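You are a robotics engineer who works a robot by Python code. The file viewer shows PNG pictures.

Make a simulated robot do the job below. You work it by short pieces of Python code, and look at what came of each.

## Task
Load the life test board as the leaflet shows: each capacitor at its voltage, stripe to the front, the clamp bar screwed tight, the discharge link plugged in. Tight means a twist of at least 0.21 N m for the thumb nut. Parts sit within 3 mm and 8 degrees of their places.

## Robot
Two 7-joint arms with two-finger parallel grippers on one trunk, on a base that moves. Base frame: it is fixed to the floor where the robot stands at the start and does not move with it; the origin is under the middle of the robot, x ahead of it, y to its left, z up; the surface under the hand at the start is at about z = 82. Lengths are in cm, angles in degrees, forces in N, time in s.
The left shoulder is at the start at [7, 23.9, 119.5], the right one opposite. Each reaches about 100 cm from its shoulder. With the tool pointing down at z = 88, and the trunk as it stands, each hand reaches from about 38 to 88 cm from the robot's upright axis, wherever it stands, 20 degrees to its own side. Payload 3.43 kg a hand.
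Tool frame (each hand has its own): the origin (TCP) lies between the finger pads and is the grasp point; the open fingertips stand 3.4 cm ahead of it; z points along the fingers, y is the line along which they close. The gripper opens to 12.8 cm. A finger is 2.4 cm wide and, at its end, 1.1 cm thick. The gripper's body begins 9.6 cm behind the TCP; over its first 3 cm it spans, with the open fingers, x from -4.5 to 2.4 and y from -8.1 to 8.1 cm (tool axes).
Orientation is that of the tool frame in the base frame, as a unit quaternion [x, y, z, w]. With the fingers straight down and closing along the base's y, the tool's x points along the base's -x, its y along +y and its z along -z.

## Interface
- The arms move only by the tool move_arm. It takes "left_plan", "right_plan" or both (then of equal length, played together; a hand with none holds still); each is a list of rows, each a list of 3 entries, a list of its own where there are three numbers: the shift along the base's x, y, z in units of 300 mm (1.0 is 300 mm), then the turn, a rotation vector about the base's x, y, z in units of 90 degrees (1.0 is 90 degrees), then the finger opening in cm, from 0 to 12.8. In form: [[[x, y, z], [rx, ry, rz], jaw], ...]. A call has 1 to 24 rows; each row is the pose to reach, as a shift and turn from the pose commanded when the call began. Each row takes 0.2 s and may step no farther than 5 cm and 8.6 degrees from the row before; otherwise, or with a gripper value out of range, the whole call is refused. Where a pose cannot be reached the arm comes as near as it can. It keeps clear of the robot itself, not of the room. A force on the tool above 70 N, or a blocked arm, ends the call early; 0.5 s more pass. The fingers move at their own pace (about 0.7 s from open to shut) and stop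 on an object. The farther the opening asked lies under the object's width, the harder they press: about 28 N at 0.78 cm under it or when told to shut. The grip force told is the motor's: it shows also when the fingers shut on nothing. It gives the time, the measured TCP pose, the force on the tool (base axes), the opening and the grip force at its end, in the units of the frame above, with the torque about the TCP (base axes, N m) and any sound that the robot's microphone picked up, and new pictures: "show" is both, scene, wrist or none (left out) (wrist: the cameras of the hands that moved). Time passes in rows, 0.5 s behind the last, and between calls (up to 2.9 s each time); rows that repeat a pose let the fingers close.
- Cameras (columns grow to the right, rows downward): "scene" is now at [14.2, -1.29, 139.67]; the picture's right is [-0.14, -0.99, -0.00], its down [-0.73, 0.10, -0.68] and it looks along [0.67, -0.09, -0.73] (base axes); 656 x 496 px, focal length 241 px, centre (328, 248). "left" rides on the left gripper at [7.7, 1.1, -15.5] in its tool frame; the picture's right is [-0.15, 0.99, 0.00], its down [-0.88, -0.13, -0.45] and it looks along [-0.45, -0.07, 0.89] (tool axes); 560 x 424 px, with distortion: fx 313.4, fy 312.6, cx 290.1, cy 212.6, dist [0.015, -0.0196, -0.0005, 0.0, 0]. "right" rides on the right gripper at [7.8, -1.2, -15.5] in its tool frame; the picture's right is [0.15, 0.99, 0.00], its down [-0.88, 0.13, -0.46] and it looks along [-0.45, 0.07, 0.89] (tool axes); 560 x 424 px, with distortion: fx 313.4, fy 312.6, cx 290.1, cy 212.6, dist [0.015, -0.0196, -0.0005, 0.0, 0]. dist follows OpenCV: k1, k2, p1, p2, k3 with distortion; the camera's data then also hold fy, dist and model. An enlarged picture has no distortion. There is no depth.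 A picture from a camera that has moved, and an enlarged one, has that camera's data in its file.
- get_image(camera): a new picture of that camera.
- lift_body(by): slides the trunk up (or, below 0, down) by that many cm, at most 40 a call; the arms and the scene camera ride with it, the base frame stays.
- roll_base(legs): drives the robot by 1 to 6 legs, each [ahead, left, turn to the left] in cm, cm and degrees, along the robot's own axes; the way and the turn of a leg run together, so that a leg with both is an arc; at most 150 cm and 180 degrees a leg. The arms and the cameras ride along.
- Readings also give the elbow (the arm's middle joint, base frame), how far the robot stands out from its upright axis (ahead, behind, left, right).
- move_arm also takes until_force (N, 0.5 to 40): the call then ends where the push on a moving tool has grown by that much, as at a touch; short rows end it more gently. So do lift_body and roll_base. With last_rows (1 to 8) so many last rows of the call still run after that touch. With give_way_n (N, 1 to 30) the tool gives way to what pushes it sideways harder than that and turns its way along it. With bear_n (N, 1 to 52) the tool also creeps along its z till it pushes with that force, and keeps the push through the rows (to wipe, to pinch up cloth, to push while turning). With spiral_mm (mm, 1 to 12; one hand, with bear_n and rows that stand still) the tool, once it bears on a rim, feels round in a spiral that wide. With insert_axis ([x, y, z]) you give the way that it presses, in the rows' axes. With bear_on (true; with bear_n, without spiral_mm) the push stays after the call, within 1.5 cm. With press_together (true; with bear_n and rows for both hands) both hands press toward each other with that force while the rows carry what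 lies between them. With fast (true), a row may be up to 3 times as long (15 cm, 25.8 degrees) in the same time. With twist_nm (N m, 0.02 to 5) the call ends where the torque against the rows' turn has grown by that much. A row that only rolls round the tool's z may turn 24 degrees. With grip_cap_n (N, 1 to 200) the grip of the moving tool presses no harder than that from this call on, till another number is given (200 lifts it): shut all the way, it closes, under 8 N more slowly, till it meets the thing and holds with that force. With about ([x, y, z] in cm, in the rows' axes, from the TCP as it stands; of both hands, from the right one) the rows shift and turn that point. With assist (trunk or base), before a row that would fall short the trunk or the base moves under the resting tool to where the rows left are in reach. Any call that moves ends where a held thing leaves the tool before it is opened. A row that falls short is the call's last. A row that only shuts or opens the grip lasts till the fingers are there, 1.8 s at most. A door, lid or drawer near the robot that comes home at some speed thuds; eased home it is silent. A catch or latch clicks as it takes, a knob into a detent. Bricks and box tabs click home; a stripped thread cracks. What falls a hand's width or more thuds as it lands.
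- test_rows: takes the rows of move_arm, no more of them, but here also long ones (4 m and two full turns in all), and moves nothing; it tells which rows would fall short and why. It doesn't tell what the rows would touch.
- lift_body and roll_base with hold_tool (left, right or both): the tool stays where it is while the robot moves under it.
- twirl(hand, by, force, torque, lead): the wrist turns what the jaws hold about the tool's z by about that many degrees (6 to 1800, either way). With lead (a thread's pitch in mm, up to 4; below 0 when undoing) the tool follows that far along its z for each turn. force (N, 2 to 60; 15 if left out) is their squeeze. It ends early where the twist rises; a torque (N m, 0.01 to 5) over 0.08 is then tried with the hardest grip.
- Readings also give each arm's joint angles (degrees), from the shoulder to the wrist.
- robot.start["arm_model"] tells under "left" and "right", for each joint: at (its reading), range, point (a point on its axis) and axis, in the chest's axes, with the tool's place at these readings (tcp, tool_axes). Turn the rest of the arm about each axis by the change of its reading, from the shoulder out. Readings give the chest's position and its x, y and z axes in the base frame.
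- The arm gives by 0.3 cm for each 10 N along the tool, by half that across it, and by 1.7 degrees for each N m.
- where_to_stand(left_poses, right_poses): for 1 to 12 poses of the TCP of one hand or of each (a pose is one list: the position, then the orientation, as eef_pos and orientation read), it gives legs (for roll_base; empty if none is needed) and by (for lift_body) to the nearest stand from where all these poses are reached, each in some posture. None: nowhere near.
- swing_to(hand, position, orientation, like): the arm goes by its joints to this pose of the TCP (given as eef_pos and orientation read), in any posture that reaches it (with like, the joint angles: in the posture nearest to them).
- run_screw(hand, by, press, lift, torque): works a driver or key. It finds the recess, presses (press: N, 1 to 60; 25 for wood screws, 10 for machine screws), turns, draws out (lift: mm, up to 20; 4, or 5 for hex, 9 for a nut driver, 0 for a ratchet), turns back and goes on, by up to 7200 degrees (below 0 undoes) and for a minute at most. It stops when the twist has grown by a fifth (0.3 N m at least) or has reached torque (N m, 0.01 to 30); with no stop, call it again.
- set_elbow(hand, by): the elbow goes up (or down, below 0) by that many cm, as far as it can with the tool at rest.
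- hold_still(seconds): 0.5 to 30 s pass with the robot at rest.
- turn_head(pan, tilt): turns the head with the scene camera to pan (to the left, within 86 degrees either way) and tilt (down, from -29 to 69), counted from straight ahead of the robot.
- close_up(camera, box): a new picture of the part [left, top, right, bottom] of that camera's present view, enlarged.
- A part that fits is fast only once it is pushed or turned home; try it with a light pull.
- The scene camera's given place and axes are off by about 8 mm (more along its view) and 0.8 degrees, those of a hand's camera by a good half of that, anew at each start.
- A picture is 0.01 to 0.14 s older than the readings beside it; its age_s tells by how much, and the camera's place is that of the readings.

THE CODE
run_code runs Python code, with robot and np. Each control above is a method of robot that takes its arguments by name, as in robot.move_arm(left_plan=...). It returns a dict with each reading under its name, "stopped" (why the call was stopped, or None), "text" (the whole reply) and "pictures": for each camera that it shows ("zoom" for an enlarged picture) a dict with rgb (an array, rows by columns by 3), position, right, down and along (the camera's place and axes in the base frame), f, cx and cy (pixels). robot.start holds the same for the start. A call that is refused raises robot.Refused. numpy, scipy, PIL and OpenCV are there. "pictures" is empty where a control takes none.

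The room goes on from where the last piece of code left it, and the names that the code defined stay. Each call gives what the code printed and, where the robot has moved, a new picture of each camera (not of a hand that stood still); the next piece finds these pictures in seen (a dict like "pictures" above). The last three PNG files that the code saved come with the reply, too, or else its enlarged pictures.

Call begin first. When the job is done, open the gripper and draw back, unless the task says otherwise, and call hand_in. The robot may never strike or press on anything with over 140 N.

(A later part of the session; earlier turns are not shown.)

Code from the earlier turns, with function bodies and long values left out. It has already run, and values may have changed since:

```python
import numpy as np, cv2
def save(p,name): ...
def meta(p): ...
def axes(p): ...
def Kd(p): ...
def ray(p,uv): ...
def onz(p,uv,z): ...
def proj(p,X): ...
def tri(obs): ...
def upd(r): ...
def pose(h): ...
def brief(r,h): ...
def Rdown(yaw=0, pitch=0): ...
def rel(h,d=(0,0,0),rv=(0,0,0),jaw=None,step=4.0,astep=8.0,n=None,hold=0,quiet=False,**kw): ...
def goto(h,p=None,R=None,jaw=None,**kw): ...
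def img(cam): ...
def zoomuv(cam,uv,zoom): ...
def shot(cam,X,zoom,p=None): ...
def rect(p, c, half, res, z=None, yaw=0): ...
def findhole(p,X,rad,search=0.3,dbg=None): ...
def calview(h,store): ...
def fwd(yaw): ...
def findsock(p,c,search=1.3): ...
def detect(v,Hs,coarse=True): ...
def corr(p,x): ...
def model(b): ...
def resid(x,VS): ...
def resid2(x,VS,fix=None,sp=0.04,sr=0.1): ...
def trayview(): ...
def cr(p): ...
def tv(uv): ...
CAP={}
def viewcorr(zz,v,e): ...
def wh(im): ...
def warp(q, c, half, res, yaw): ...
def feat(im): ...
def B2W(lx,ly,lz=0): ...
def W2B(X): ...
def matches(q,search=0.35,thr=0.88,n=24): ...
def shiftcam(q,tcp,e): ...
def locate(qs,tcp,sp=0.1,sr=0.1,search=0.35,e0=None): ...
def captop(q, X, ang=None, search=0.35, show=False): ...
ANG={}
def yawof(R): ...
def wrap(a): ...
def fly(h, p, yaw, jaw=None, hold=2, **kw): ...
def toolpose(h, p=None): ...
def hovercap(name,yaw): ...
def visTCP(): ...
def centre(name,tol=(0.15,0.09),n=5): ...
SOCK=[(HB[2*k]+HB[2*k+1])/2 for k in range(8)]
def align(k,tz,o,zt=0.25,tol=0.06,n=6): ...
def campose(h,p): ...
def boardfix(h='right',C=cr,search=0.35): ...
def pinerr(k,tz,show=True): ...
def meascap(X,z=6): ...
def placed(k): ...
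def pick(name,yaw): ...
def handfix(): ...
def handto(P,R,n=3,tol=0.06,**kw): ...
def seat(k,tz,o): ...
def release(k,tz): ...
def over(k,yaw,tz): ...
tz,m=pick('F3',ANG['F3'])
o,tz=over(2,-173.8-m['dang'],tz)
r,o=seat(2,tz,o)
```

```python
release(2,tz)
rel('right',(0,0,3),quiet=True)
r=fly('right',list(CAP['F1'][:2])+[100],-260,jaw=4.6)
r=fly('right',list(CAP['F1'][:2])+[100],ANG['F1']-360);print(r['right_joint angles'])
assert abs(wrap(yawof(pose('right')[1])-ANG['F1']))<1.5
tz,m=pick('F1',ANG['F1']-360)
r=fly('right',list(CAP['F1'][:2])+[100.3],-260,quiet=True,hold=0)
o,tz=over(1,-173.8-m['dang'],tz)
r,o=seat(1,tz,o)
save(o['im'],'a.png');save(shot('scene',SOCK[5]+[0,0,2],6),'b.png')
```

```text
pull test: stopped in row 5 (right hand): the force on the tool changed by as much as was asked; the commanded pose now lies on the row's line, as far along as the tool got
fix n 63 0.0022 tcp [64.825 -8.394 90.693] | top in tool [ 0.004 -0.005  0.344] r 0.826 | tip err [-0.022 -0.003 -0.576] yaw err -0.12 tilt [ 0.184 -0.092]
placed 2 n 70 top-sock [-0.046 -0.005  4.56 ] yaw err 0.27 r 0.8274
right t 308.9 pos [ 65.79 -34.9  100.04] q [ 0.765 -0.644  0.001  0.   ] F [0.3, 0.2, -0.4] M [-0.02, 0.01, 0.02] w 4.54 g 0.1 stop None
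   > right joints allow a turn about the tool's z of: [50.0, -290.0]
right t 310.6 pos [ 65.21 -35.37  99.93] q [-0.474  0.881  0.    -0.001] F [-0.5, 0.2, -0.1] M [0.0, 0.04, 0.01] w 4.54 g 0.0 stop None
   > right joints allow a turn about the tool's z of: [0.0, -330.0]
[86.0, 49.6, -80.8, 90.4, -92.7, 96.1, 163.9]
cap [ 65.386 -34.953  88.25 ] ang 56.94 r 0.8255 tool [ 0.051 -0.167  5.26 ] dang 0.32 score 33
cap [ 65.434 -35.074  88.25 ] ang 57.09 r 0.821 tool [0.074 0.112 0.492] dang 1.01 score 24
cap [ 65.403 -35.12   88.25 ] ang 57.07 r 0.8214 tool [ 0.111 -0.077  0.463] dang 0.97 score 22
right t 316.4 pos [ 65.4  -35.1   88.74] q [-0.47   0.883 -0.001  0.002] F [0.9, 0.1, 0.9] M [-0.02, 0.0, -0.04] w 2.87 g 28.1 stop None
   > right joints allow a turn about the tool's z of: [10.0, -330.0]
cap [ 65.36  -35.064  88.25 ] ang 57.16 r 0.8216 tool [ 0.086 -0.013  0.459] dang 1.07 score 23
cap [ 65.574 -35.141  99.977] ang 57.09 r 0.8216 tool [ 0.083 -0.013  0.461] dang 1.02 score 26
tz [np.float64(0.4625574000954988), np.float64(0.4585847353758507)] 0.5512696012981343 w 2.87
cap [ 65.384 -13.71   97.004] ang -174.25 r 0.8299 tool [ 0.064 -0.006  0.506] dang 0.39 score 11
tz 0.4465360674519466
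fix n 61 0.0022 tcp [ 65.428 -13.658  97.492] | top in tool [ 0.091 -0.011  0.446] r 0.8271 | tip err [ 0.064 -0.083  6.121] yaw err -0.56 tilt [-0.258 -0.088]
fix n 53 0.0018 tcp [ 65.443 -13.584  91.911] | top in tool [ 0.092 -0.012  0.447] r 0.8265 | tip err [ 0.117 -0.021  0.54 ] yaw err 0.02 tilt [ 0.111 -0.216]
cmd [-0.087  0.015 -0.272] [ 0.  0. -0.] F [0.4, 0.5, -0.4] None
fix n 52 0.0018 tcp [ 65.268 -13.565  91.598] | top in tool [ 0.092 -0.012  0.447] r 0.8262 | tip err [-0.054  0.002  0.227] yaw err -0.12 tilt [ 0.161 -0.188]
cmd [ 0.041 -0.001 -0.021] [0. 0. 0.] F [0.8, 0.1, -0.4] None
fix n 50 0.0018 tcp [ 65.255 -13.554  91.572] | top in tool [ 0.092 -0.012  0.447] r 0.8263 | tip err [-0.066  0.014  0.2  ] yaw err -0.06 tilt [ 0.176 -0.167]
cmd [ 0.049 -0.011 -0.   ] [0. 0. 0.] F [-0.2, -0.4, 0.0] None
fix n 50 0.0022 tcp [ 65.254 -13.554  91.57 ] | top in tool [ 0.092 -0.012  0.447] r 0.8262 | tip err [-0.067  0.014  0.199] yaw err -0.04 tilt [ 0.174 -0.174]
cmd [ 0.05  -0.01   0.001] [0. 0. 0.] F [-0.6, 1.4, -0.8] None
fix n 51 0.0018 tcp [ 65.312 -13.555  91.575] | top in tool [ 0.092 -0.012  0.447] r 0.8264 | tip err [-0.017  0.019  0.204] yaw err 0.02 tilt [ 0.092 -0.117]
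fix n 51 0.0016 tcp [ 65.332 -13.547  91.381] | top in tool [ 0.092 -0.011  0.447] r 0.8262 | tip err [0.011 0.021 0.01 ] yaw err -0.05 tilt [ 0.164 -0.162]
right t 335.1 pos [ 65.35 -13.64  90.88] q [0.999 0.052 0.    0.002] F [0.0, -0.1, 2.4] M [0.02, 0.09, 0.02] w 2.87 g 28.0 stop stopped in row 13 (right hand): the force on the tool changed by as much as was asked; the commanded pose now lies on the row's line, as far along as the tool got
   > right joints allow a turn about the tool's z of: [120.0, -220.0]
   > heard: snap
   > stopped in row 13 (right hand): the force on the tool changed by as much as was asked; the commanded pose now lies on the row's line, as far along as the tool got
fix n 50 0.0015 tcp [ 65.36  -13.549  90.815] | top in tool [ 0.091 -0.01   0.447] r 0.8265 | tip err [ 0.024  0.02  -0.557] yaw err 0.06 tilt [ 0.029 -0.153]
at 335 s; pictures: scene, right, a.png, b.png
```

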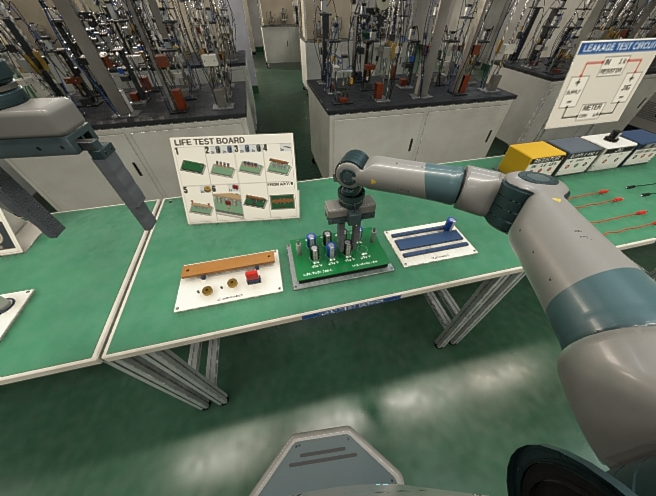

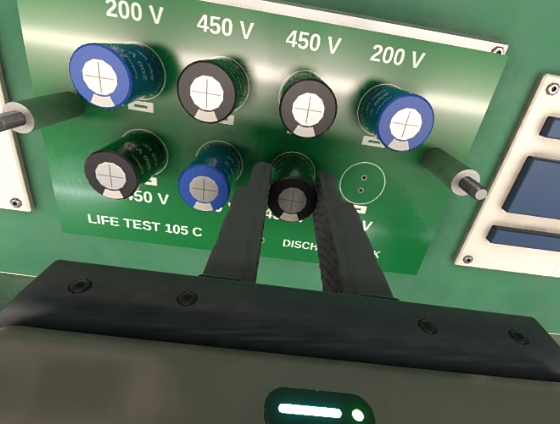

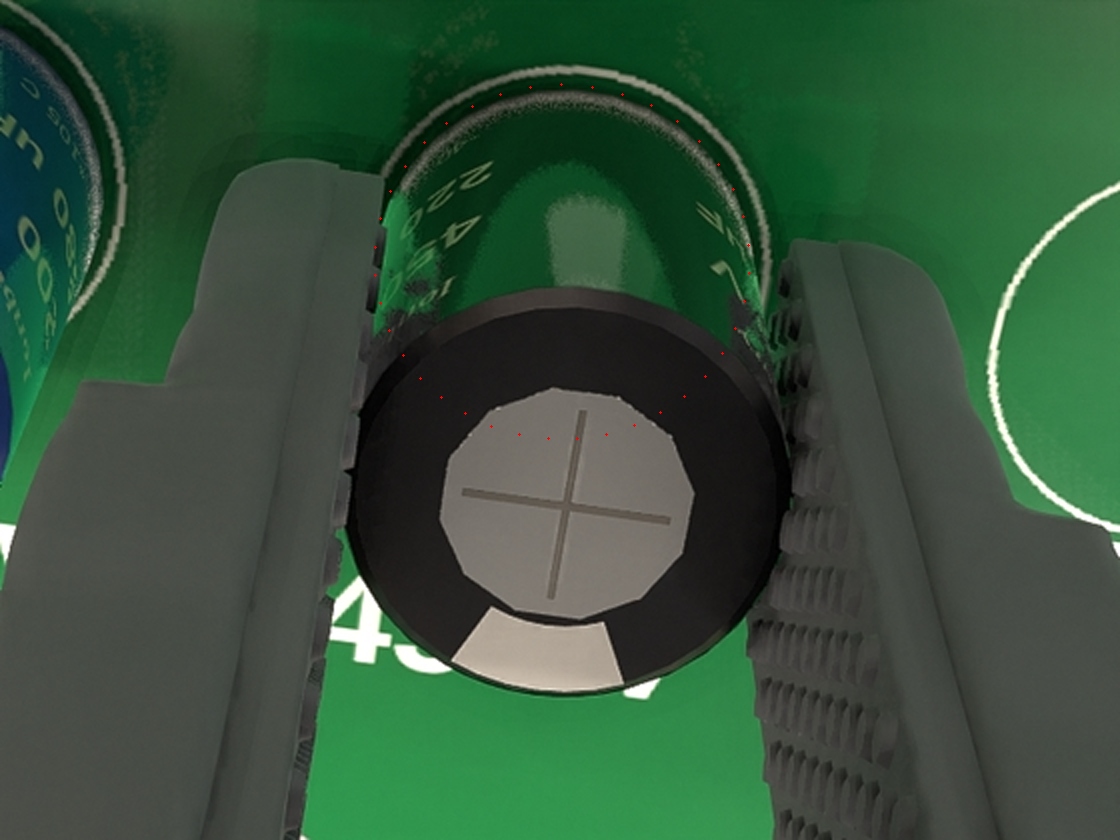

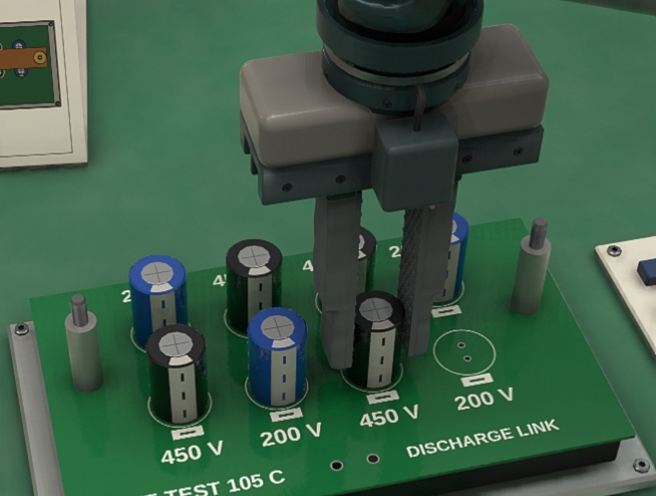

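```python
release(1,tz)
tz,m=pick('B4',ANG['B4'])
o,tz=over(0,-173.8-m['dang'],tz)
r,o=seat(0,tz,o)
save(o['im'],'a.png')
if 'snap' in r['text'] and o['err'][2]<-0.48 and np.linalg.norm(o['R'].apply([0,0,1])[:2])<0.02: release(0,tz)
save(shot('scene',SOCK[5]+[0,0,2],6),'b.png')
```

```text
pull test: stopped in row 5 (right hand): the force on the tool changed by as much as was asked; the commanded pose now lies on the row's line, as far along as the tool got
fix n 50 0.0019 tcp [ 65.335 -13.556  90.819] | top in tool [ 0.092 -0.011  0.447] r 0.8259 | tip err [ 0.026  0.019 -0.552] yaw err -0.04 tilt [ 0.292 -0.082]
placed 1 n 69 top-sock [-0.025  0.011  4.56 ] yaw err 0.41 r 0.8288
cap [ 73.732 -52.355  88.25 ] ang -163.59 r 0.8296 tool [0.083 0.38  5.14 ] dang -0.13 score 11
cap [ 73.778 -52.25   88.25 ] ang -163.53 r 0.8298 tool [0.268 0.049 0.494] dang 0.44 score 12
cap [ 73.711 -52.299  88.25 ] ang -163.49 r 0.8294 tool [0.042 0.058 0.424] dang 0.45 score 12
right t 349.0 pos [ 73.84 -52.25  88.72] q [0.99  0.139 0.001 0.001] F [0.5, -0.5, -0.6] M [-0.02, 0.02, -0.02] w 2.87 g 28.4 stop None
   > right joints allow a turn about the tool's z of: [180.0, -150.0]
cap [ 73.68  -52.101  88.25 ] ang -163.62 r 0.8329 tool [-0.003 -0.019  0.434] dang 0.36 score 13
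cap [ 73.794 -52.162  99.885] ang -163.49 r 0.8331 tool [ 0.001 -0.018  0.429] dang 0.44 score 11
tz [np.float64(0.42398076312970673), np.float64(0.4341533747074364)] 0.2867992247878518 w 2.87
cap [ 65.947 -18.538  97.214] ang -174.1 r 0.8297 tool [ 0.038 -0.02   0.358] dang 0.31 score 11
tz 0.3039177488015149
fix n 59 0.0019 tcp [ 65.923 -18.582  97.505] | top in tool [ 0.065 -0.024  0.304] r 0.8268 | tip err [-0.002  0.152  6.276] yaw err -0.25 tilt [ 0.019 -0.307]
fix n 57 0.002 tcp [ 65.933 -18.69   91.958] | top in tool [ 0.065 -0.022  0.304] r 0.8264 | tip err [0.009 0.082 0.729] yaw err -0.14 tilt [0.033 0.11 ]
cmd [-0.007 -0.062 -0.423] [-0.  0.  0.] F [-0.3, -0.3, -0.5] None
fix n 55 0.0023 tcp [ 65.897 -18.738  91.538] | top in tool [ 0.066 -0.022  0.304] r 0.8262 | tip err [-0.028  0.039  0.309] yaw err -0.2 tilt [0.013 0.152]
cmd [ 0.021 -0.029 -0.087] [-0.  0.  0.] F [-1.3, 1.2, 0.5] None
fix n 55 0.0021 tcp [ 65.964 -18.726  91.443] | top in tool [ 0.067 -0.021  0.304] r 0.8267 | tip err [0.037 0.058 0.215] yaw err -0.08 tilt [-0.014  0.237]
cmd [-0.028 -0.043 -0.012] [-0. -0.  0.] F [0.2, 2.8, -0.3] None
fix n 55 0.0024 tcp [ 65.973 -18.741  91.425] | top in tool [ 0.066 -0.022  0.304] r 0.8262 | tip err [0.051 0.056 0.197] yaw err -0.11 tilt [0.041 0.365]
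cmd [-0.038 -0.042  0.003] [-0.  0.  0.] F [-0.7, 2.2, -1.1] None
fix n 55 0.0018 tcp [ 65.969 -18.747  91.425] | top in tool [ 0.066 -0.021  0.304] r 0.8262 | tip err [0.051 0.054 0.196] yaw err -0.06 tilt [0.072 0.42 ]
cmd [-0.038 -0.04   0.003] [-0.42   0.072  0.064] F [0.6, 3.0, -1.0] None
fix n 55 0.0022 tcp [ 65.964 -18.752  91.428] | top in tool [ 0.065 -0.021  0.304] r 0.8262 | tip err [0.041 0.048 0.199] yaw err 0.48 tilt [0.042 0.399]
fix n 55 0.0021 tcp [ 65.93  -18.779  91.244] | top in tool [ 0.065 -0.019  0.304] r 0.8264 | tip err [-0.017  0.044  0.016] yaw err 0.52 tilt [-0.209  0.669]
right t 366.5 pos [ 65.9 -18.8  90.7] q [ 0.999  0.054 -0.003 -0.002] F [-2.4, 1.1, 2.5] M [0.07, 0.06, -0.03] w 2.86 g 28.4 stop stopped in row 14 (right hand): the force on the tool changed by as much as was asked; the commanded pose now lies on the row's line, as far along as the tool got
   > right joints allow a turn about the tool's z of: [120.0, -220.0]
   > heard: snap
   > stopped in row 14 (right hand): the force on the tool changed by as much as was asked; the commanded pose now lies on the row's line, as far along as the tool got
fix n 52 0.0017 tcp [ 65.985 -18.739  90.667] | top in tool [ 0.064 -0.014  0.304] r 0.8269 | tip err [ 0.027  0.035 -0.562] yaw err 0.47 tilt [-0.332  0.211]
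pull test: stopped in row 5 (right hand): the force on the tool changed by as much as was asked; the commanded pose now lies on the row's line, as far along as the tool got
fix n 51 0.0021 tcp [ 65.958 -18.758  90.672] | top in tool [ 0.065 -0.014  0.304] r 0.8259 | tip err [ 0.03   0.032 -0.557] yaw err 0.46 tilt [-0.019  0.377]
placed 0 n 69 top-sock [ 0.008 -0.009  4.56 ] yaw err 0.54 r 0.8282
at 372 s; pictures: scene, right, a.png, b.png
```

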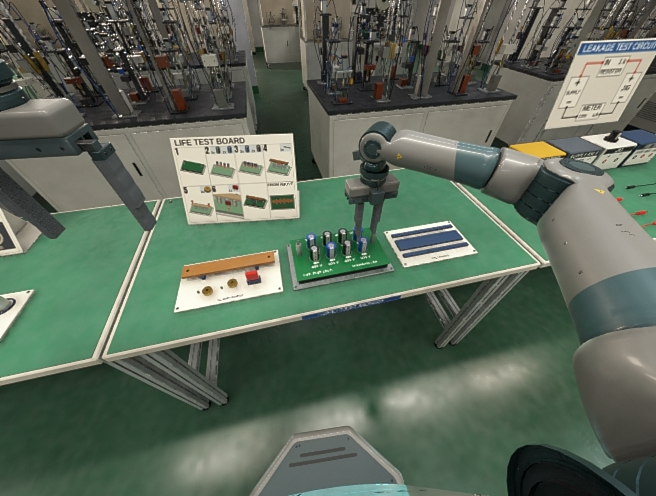

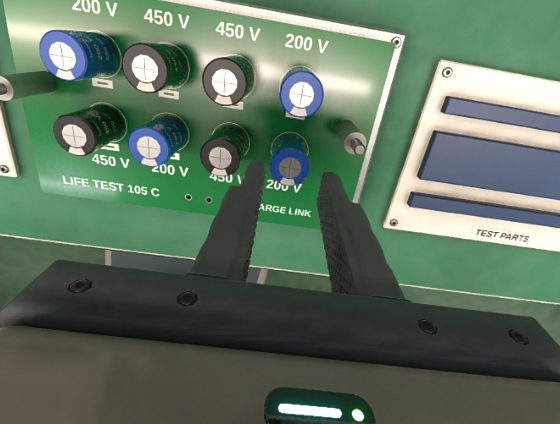

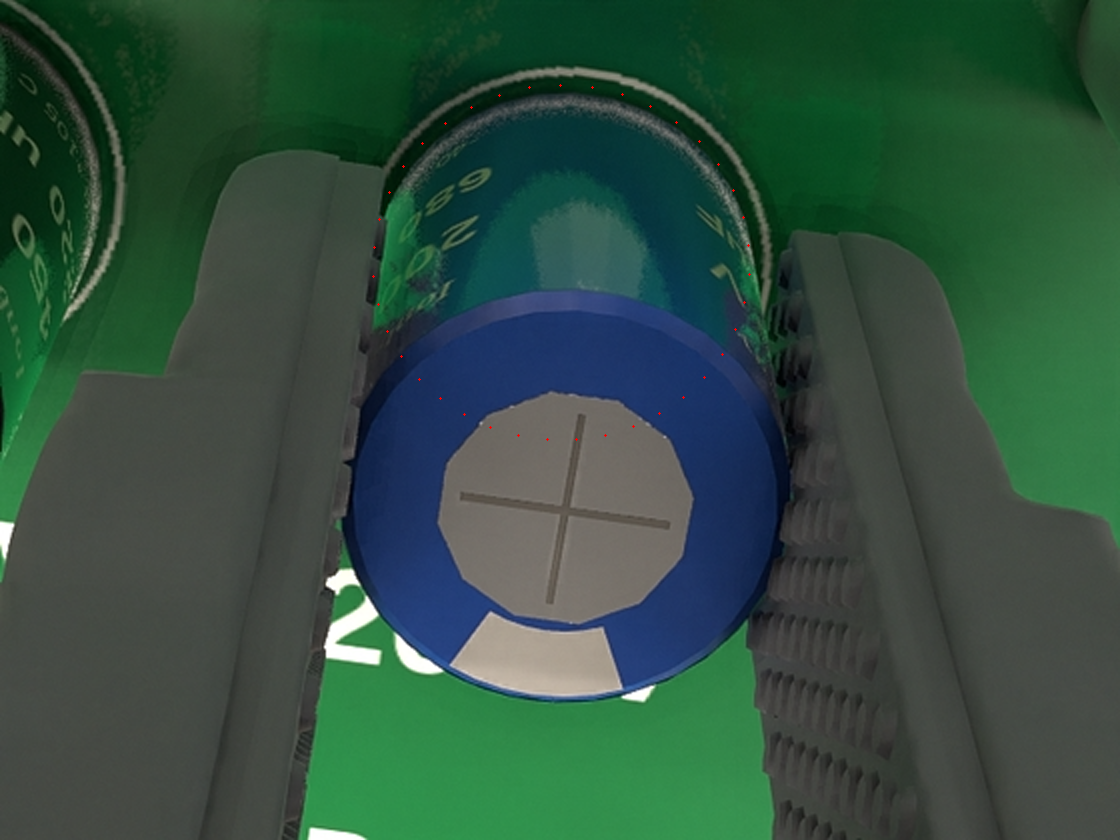

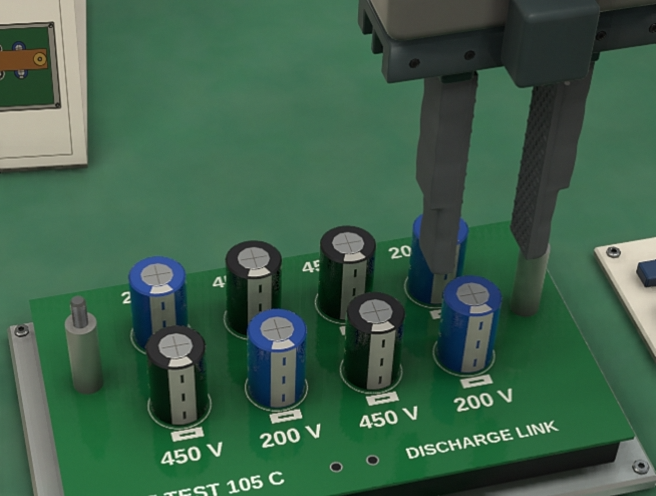

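```python
r=rel('left',(-7,18,0));print(r['left_elbow'],r['left_joint angles'])
rel('right',(0,0,4),quiet=True)
PV=[]
PO=[B2W(0,12.2,6),B2W(0,-12.2,6)]
for pos,yaw in [(B2W(-4,-5,15),-173.8),(B2W(-4,5,15),-173.8),(B2W(0,0,17),-83.8),(B2W(2,0,16),6.2)]:
    fly('right',pos,yaw,jaw=9,quiet=True)
    e,n,med,p=boardfix();tcp,Rt=campose('right',p);print(e,n,med)
    PV.append([shiftcam(cr(shot('right',X-[0,0,0.5],6,cr(p))),tcp,e) for X in PO])
save(np.vstack([np.hstack([v[i]['rgb'] for v in (PV[0],PV[1],PV[3])]) for i in range(2)]),'a.png')
```

```text
left t 374.0 pos [ 40.07  48.55 120.66] q [ 0.     1.     0.    -0.001] F [0.4, 0.5, -0.5] M [0.0, -0.05, 0.03] w 12.8 g 0.0 stop None
   > left joints allow a turn about the tool's z of: [30.0, -310.0]
[15.25, 65.77, 128.7] [128.7, 80.5, -95.2, 116.8, -68.1, 115.9, -138.8]
[ 0.079 -0.076  0.025 -0.049  0.089  0.026] 80 0.0018272171384782197
[ 0.063 -0.014 -0.074 -0.003  0.056 -0.003] 86 0.0022757559283742446
[-0.001  0.093 -0.012 -0.117 -0.015 -0.162] 97 0.0021489615673605336
[ 0.022  0.033 -0.073  0.039  0.046 -0.086] 74 0.0017087274858186236
at 383 s; pictures: scene, right, left, a.png
```

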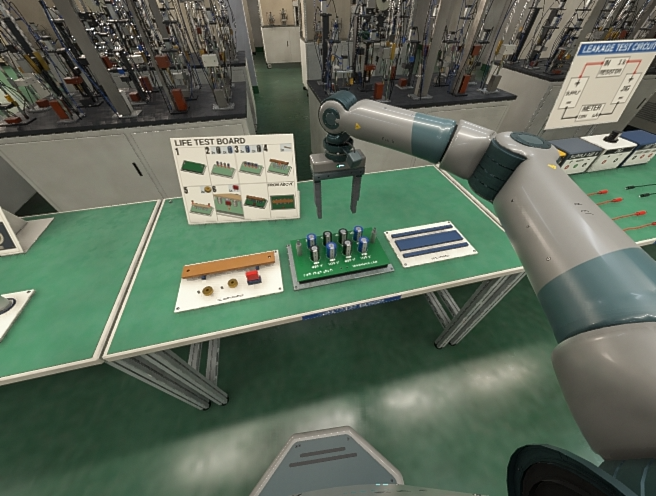

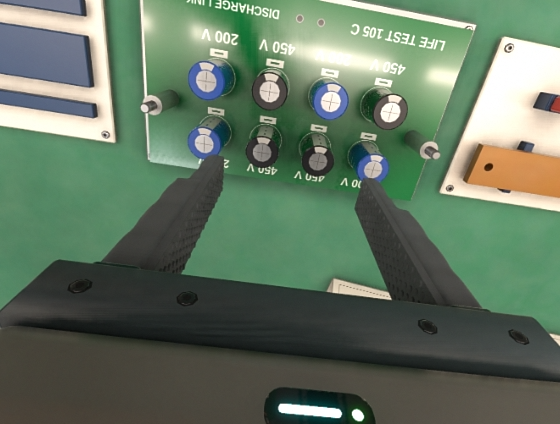

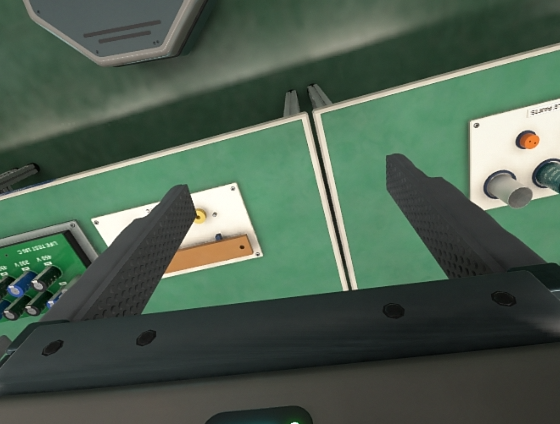

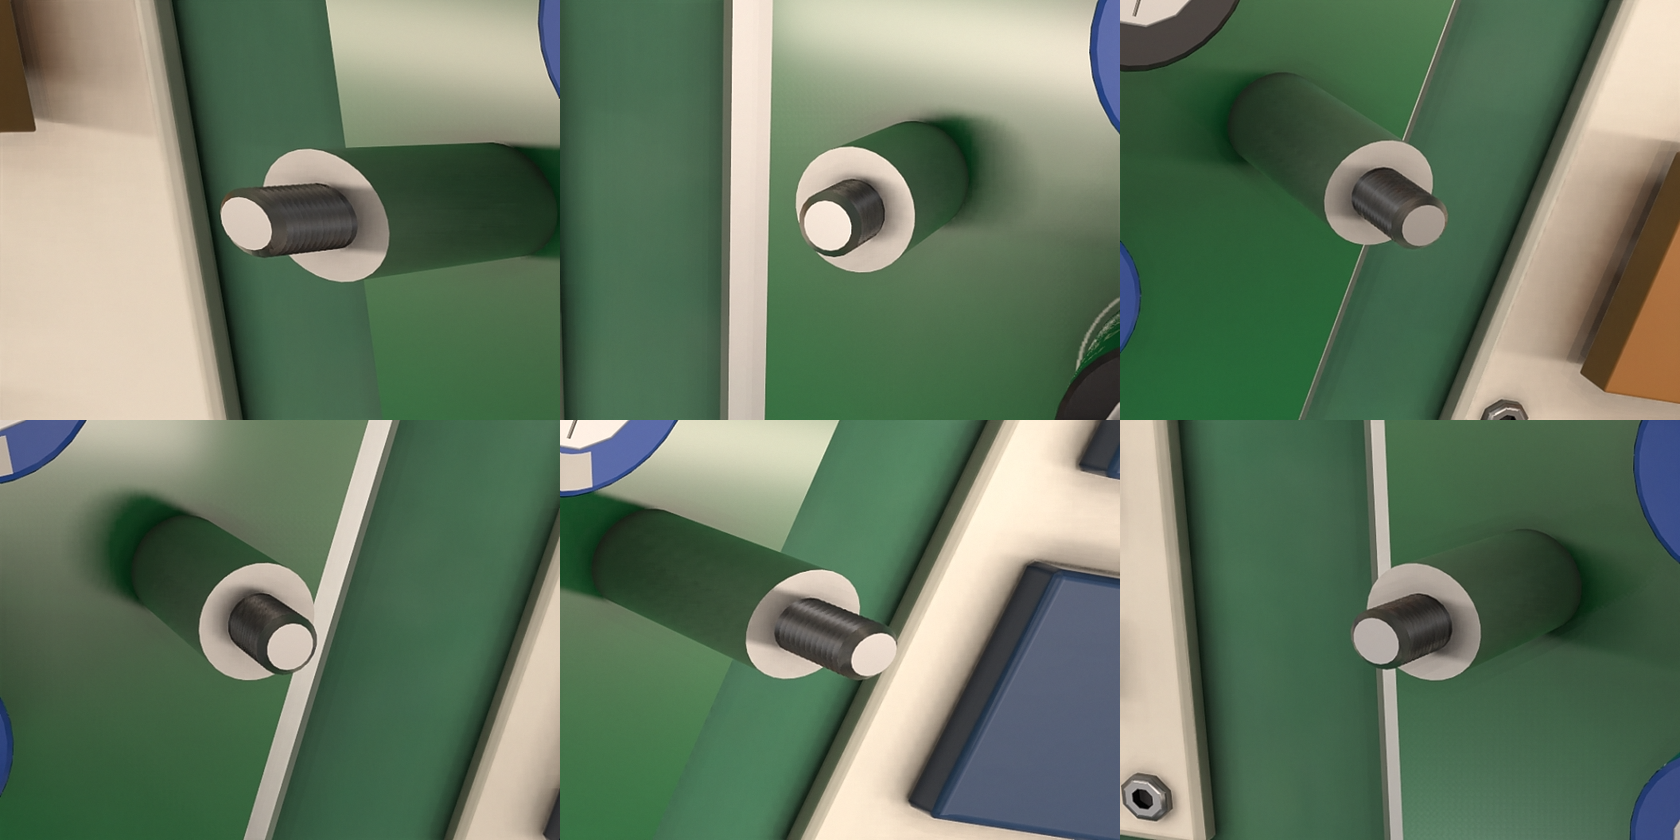

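```python
def pv(uv):
    i,j=int(uv[1]//420),int(uv[0]//560); return (PV[0],PV[1],PV[3])[j][i],(uv[0]-560*j,uv[1]-420*i)
PT={}
for k,o in {'tipL':[(246.5,223.5),(827.5,225.5),(1422,225.5)],'shL':[(326,215),(855,209),(1378.5,192)],'tipR':[(290,647),(873.5,654),(1376,640)],'shR':[(257,621),(803,624),(1424.5,621)]}.items():
    X,e=tri([pv(u) for u in o]);PT[k]=X;print(k,X,W2B(X),np.round(e,3))
save(np.hstack([rect(PV[1][0],PT['tipL'],1.2,0.005)[0],rect(PV[1][0],PT['shL'],1.2,0.005)[0]]),'b.png')
CV=[]
def clampview():
    p=img('right');CV.append(dict(p=cr(p),z=[cr(shot('right',c,3,cr(p))) for c in ((62,25,84),(63.5,13,84))]))
for pos,yaw in [((65,14,100),6.2),((65,24,100),6.2),((60,19,100),-173.8)]:
    r=fly('right',pos,yaw,jaw=12.8);print(r['right_joint angles'],r['right_elbow']);clampview()
save(np.vstack([np.hstack([v['z'][i]['rgb'] for v in CV]) for i in range(2)]),'a.png')
```

```text
tipL [66.413  1.401 92.026] [-0.005 12.171  6.251] [0.01  0.008 0.009]
shL [66.412  1.428 90.331] [-0.004 12.199  4.556] [0.007 0.008 0.015]
tipR [ 69.038 -22.811  92.014] [ -0.009 -12.183   6.239] [0.016 0.005 0.015]
shR [ 69.046 -22.82   90.346] [ -0.003 -12.192   4.571] [0.012 0.014 0.026]
right t 385.0 pos [65.04 14.24 99.99] q [-0.052  0.999  0.002  0.   ] F [0.3, -0.4, -0.3] M [-0.01, -0.02, 0.02] w 12.82 g 0.0 stop None
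   > right joints allow a turn about the tool's z of: [290.0, -50.0]
[88.9, -6.0, -85.4, 62.8, -93.3, 93.3, -117.2] [49.24, -16.48, 122.07]
right t 386.9 pos [ 64.82  23.56 100.05] q [-0.056  0.998  0.002  0.   ] F [-0.5, 0.0, 0.3] M [-0.01, -0.01, 0.0] w 12.82 g 0.2 stop None
   > right hand out of reach, approached as far as the arm can: row 3 (row 3: joint 2 at its end (1 is at the shoulder); short by 0.4 cm and 0.0 degrees)
   > right joints allow a turn about the tool's z of: [300.0, -40.0]
[90.0, -22.1, -85.9, 39.2, -93.3, 92.2, -125.1] [45.26, -4.62, 122.85]
right t 390.2 pos [ 62.41  21.07 100.04] q [ 0.668  0.745 -0.003  0.   ] F [0.0, -0.7, -0.2] M [-0.04, -0.02, -0.03] w 12.82 g 0.1 stop None
   > right joints allow a turn about the tool's z of: [200.0, -140.0]
right t 393.2 pos [60.11 18.94 99.86] q [0.999 0.054 0.    0.001] F [-0.3, -0.1, -0.4] M [-0.02, 0.01, -0.01] w 12.82 g 0.1 stop None
   > right joints allow a turn about the tool's z of: [100.0, -240.0]
[88.4, -10.2, -85.0, 66.3, -93.8, 94.2, 70.1] [48.79, -13.15, 121.54]
at 393 s; pictures: scene, right, b.png, a.png
```

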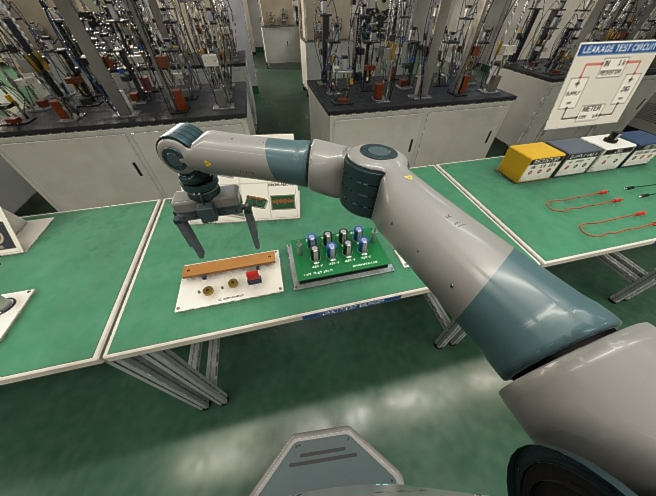

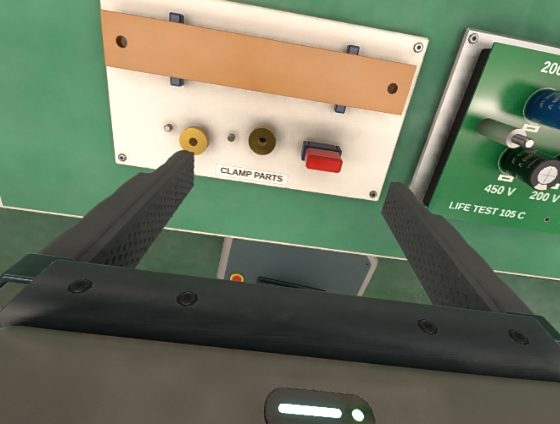

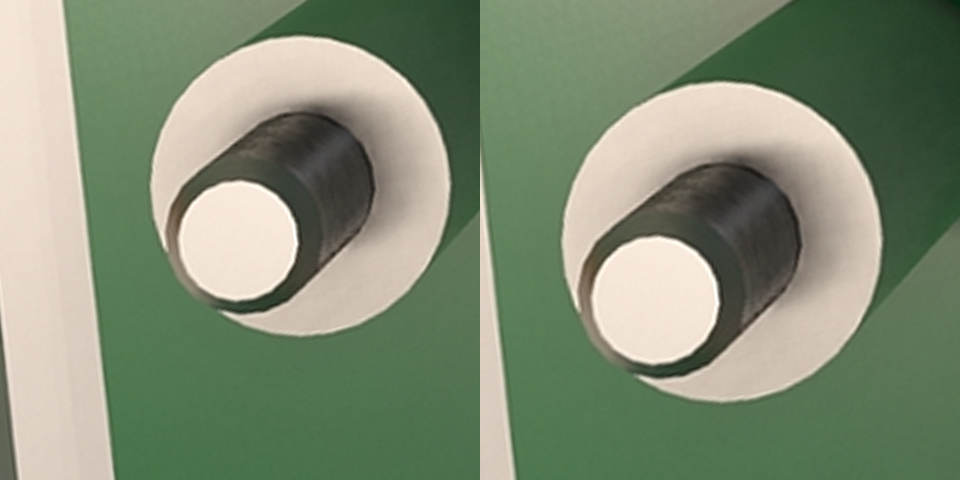

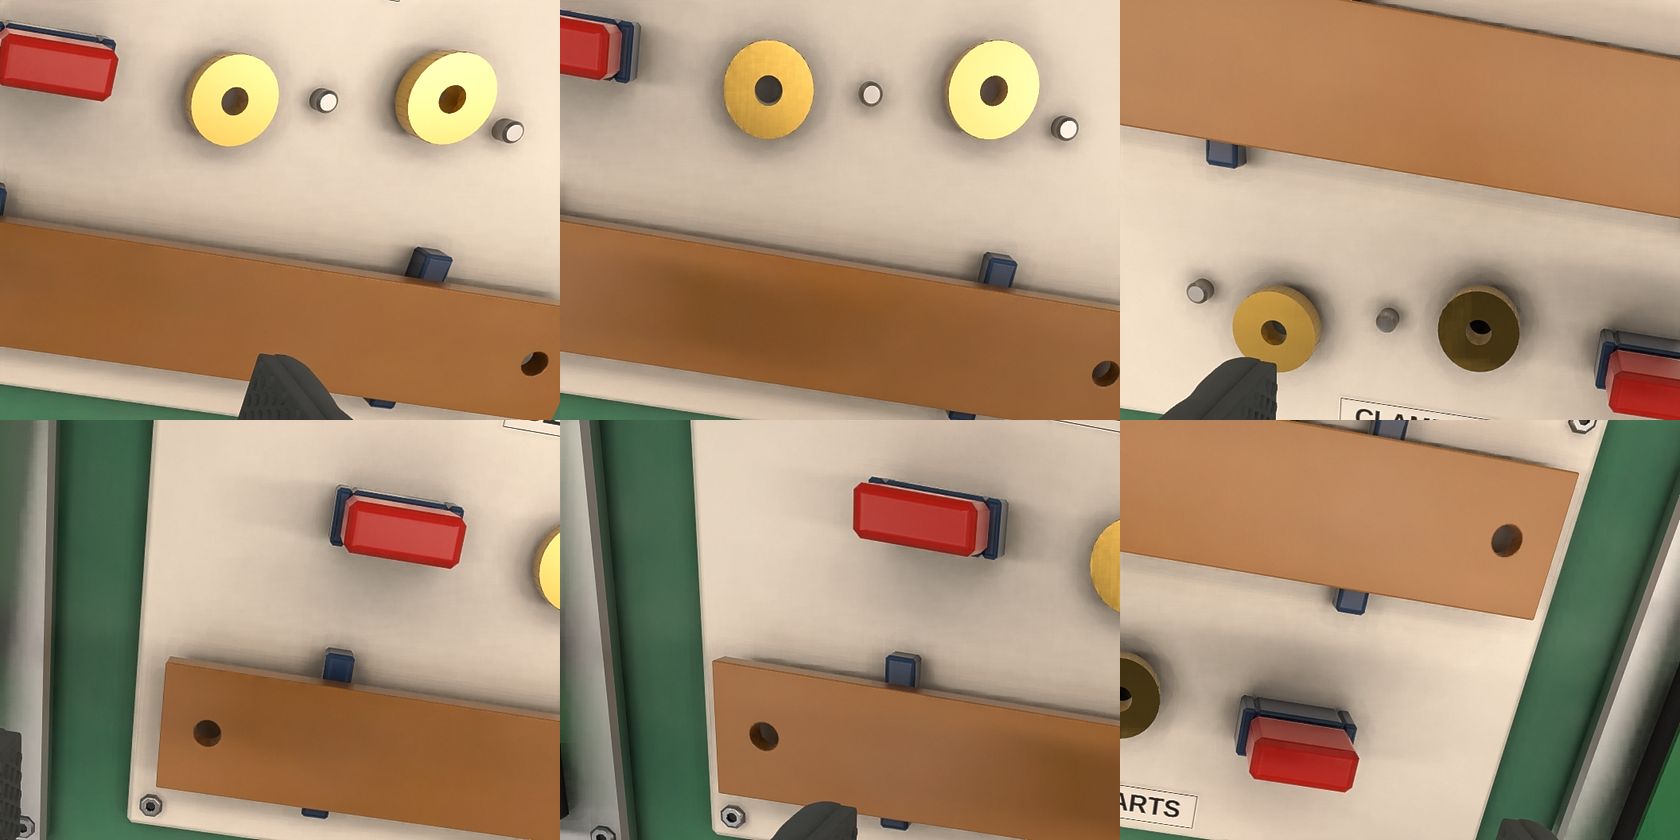

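```python
def cv_(uv):
    i,j=int(uv[1]//420),int(uv[0]//560); return CV[j]['z'][i],(uv[0]-560*j,uv[1]-420*i)
for k,o in {'nutR':[(234.5,100.5),(768.5,89.5),(1478.5,332)],'nutL':[(452,99),(993.5,90.5),(1273.5,332)],'pegR':[(328,102),(871.5,94),(1387,323)],'pegL':[(514.5,132),(1067.5,129),(1198,293)],
 'holeR':[(207,733),(763.5,736),(1506.5,540)],'holeL':[(534.5,363),(1105,373)],'barFR':[(166,662),(712,661),(1534,619)],'barBR':[(157,786),(719,792),(1578,473)],
 'link':[(403,536),(915,520),(1302,762)],'sup':[(338,667),(903,671),(1352,602)],'screwBR':[(150,805),(732,817),(1581,420)]}.items():
    X,e=tri([cv_(u) for u in o]);PT[k]=X;print(k,X,np.round(e,3))
print(np.linalg.norm(PT['holeL']-PT['holeR']))
r=fly('right',(62,8,103),-83.8,quiet=True)
ps=img('scene');save(cv2.resize(shot('scene',(60.5,20,84),7,ps)['rgb'],None,fx=2,fy=2,interpolation=cv2.INTER_CUBIC),'a.png')
save(rect(CV[2]['z'][1],PT['holeR'],3,0.008)[0],'b.png')
```

```text
nutR [59.009 21.689 84.991] [0.057 0.013 0.063]
nutL [57.216 28.332 85.009] [0.074 0.014 0.061]
pegR [58.317 24.811 84.378] [0.074 0.026 0.092]
pegL [57.633 31.143 84.34 ] [0.111 0.015 0.107]
holeR [67.046 11.334 85.713] [0.035 0.017 0.05 ]
holeL [64.341 34.902 86.114] [0.028 0.028]
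barFR [65.104  9.559 85.696] [0.05  0.032 0.068]
barBR [69.308 10.058 85.737] [0.041 0.021 0.06 ]
link [59.349 15.575 87.871] [0.018 0.011 0.013]
sup [64.022 15.124 84.679] [0.021 0.104 0.085]
screwBR [70.838  9.859 83.804] [0.019 0.031 0.013]
23.725628691163035
at 396 s; pictures: scene, right, a.png, b.png
```

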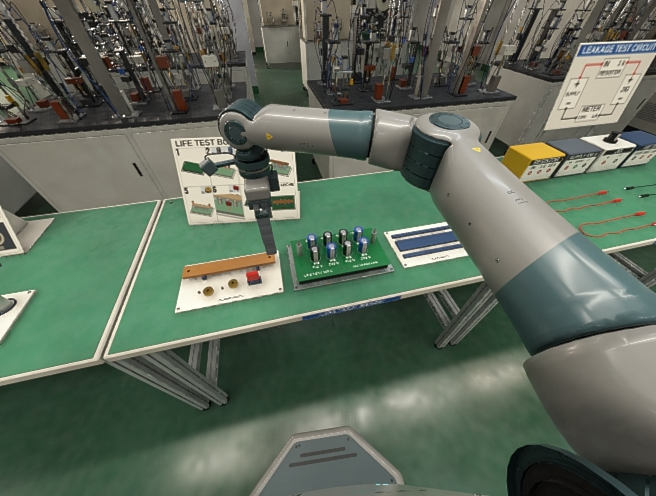

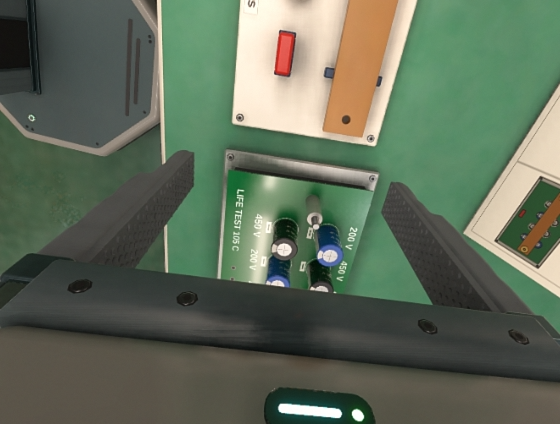

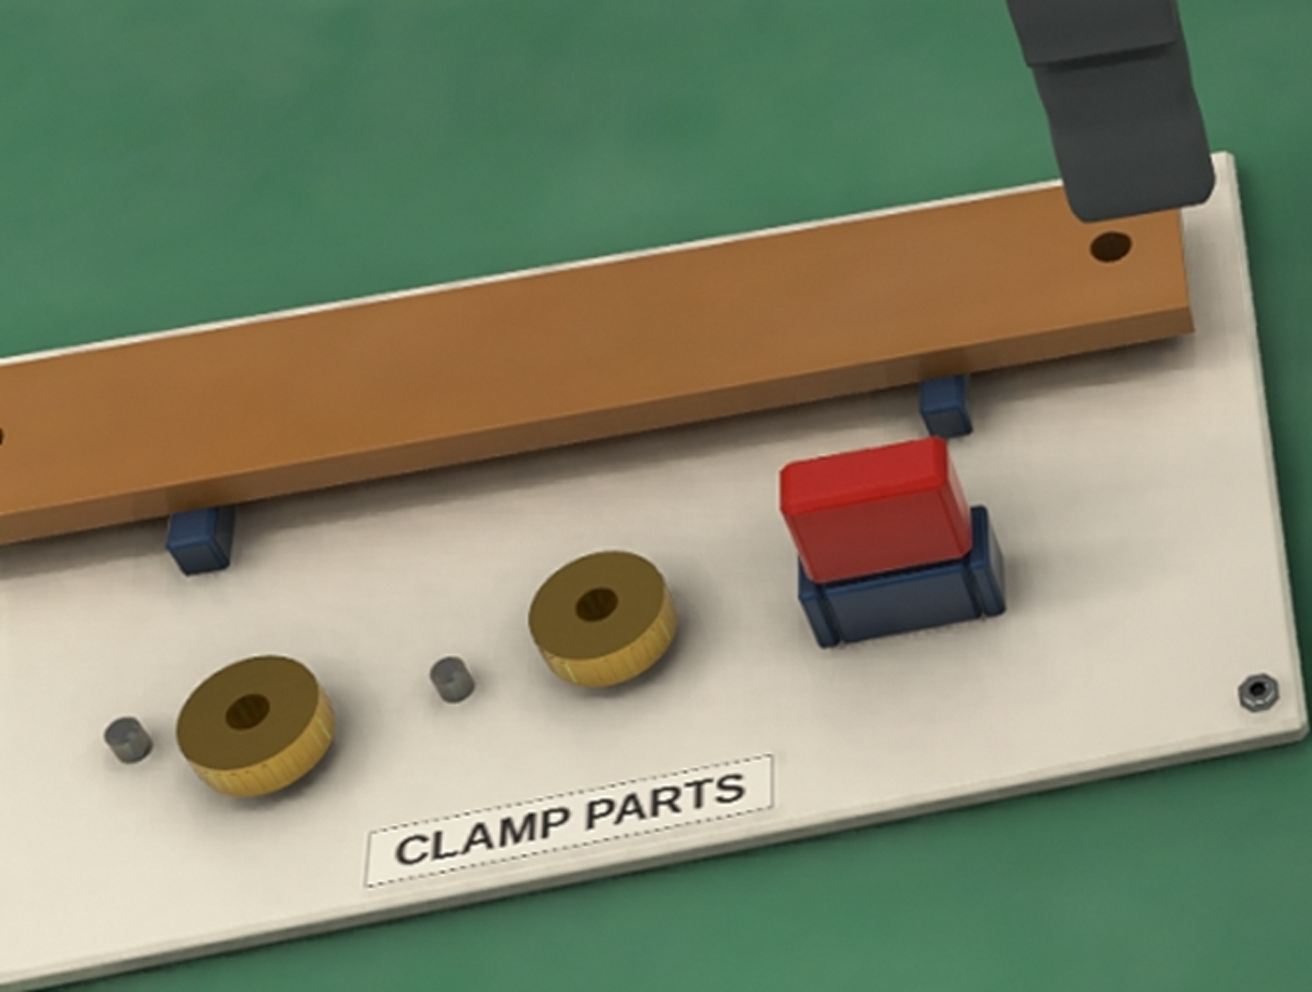

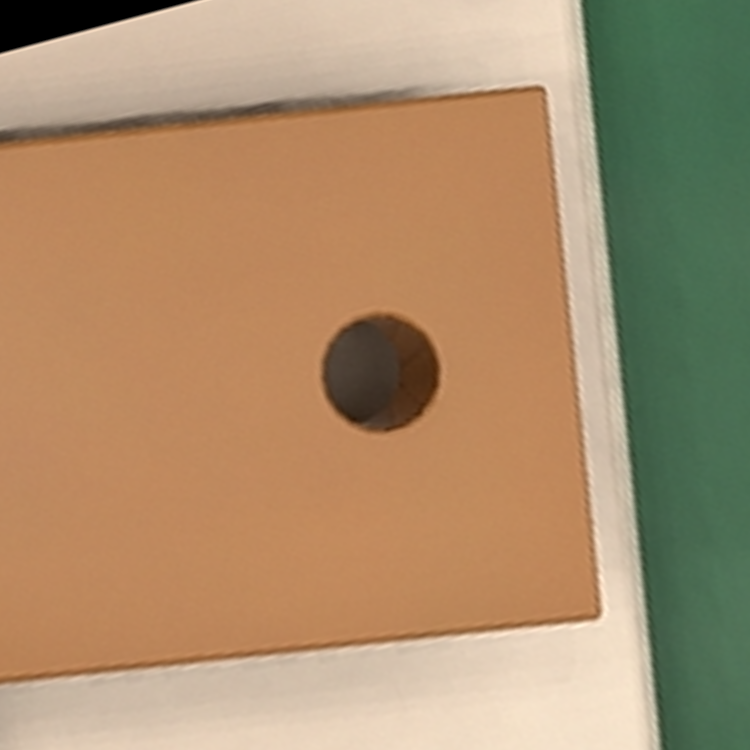

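```python
r=fly('right',(64,-22,104),-173.8,quiet=True)
r=upd(robot.roll_base(legs=[[0,14,0]]));print(r['text'])
r=fly('right',B2W(-4,0,15),-173.8,jaw=9)
for i in range(2):
    e,n,med,p=boardfix(search=0.6);print(e,n,med)
    r=fly('right',B2W(-4,4,15),-173.8,jaw=9,quiet=True)
```

```text
time_s: 401.1
left_eef_pos: [40.11, 62.93, 120.55]
left_orientation: [0.0, 1.0, -0.001, -0.001]
left_ft_force: [-0.2, -0.2, 0.2]
left_moment: [-0.04, -0.01, -0.01]
left_width: 12.8
left_gripper_force: 0.1
left_joint angles: [130.5, 80.6, -97.5, 117.0, -68.2, 115.3, -139.1]
left_elbow: [15.15, 79.87, 129.1]
right_eef_pos: [64.07, -7.81, 104.06]
right_orientation: [0.998, 0.055, -0.001, 0.006]
right_ft_force: [0.1, -0.1, -0.3]
right_moment: [-0.03, -0.04, -0.01]
right_width: 12.82
right_gripper_force: 0.0
right_joint angles: [94.8, 38.7, -89.2, 94.7, -86.3, 93.8, 49.9]
right_elbow: [42.12, -34.02, 126.02]
trunk travel left (down, up): [-70.7, 23.3]
robot x, y, heading: [-0.05, 14.65, 0.0]
stands out: [74.1, 29.9, 73.4, 55.2]
chest position: [0.28, 14.46, 122.74]
chest axes: [[1.0, -0.0005, -0.0035], [0.0005, 1.0, -0.0022], [0.0035, 0.0021, 1.0]]
head pan, tilt: [-7.8, 47.1]
right t 402.3 pos [ 63.95 -11.12 100.82] q [ 0.999  0.054 -0.002  0.002] F [0.0, 0.0, 0.6] M [-0.01, 0.0, 0.02] w 8.99 g 0.0 stop None
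   > right joints allow a turn about the tool's z of: [120.0, -210.0]
[ 0.034 -0.032 -0.     0.092  0.007  0.013] 73 0.001839121306122218
[-0.022  0.042 -0.049 -0.036 -0.01  -0.102] 85 0.0019178039278687764
at 404 s; pictures: scene, right, left, 1412_zoom.png, 1413_zoom.png, 1414_zoom.png
```

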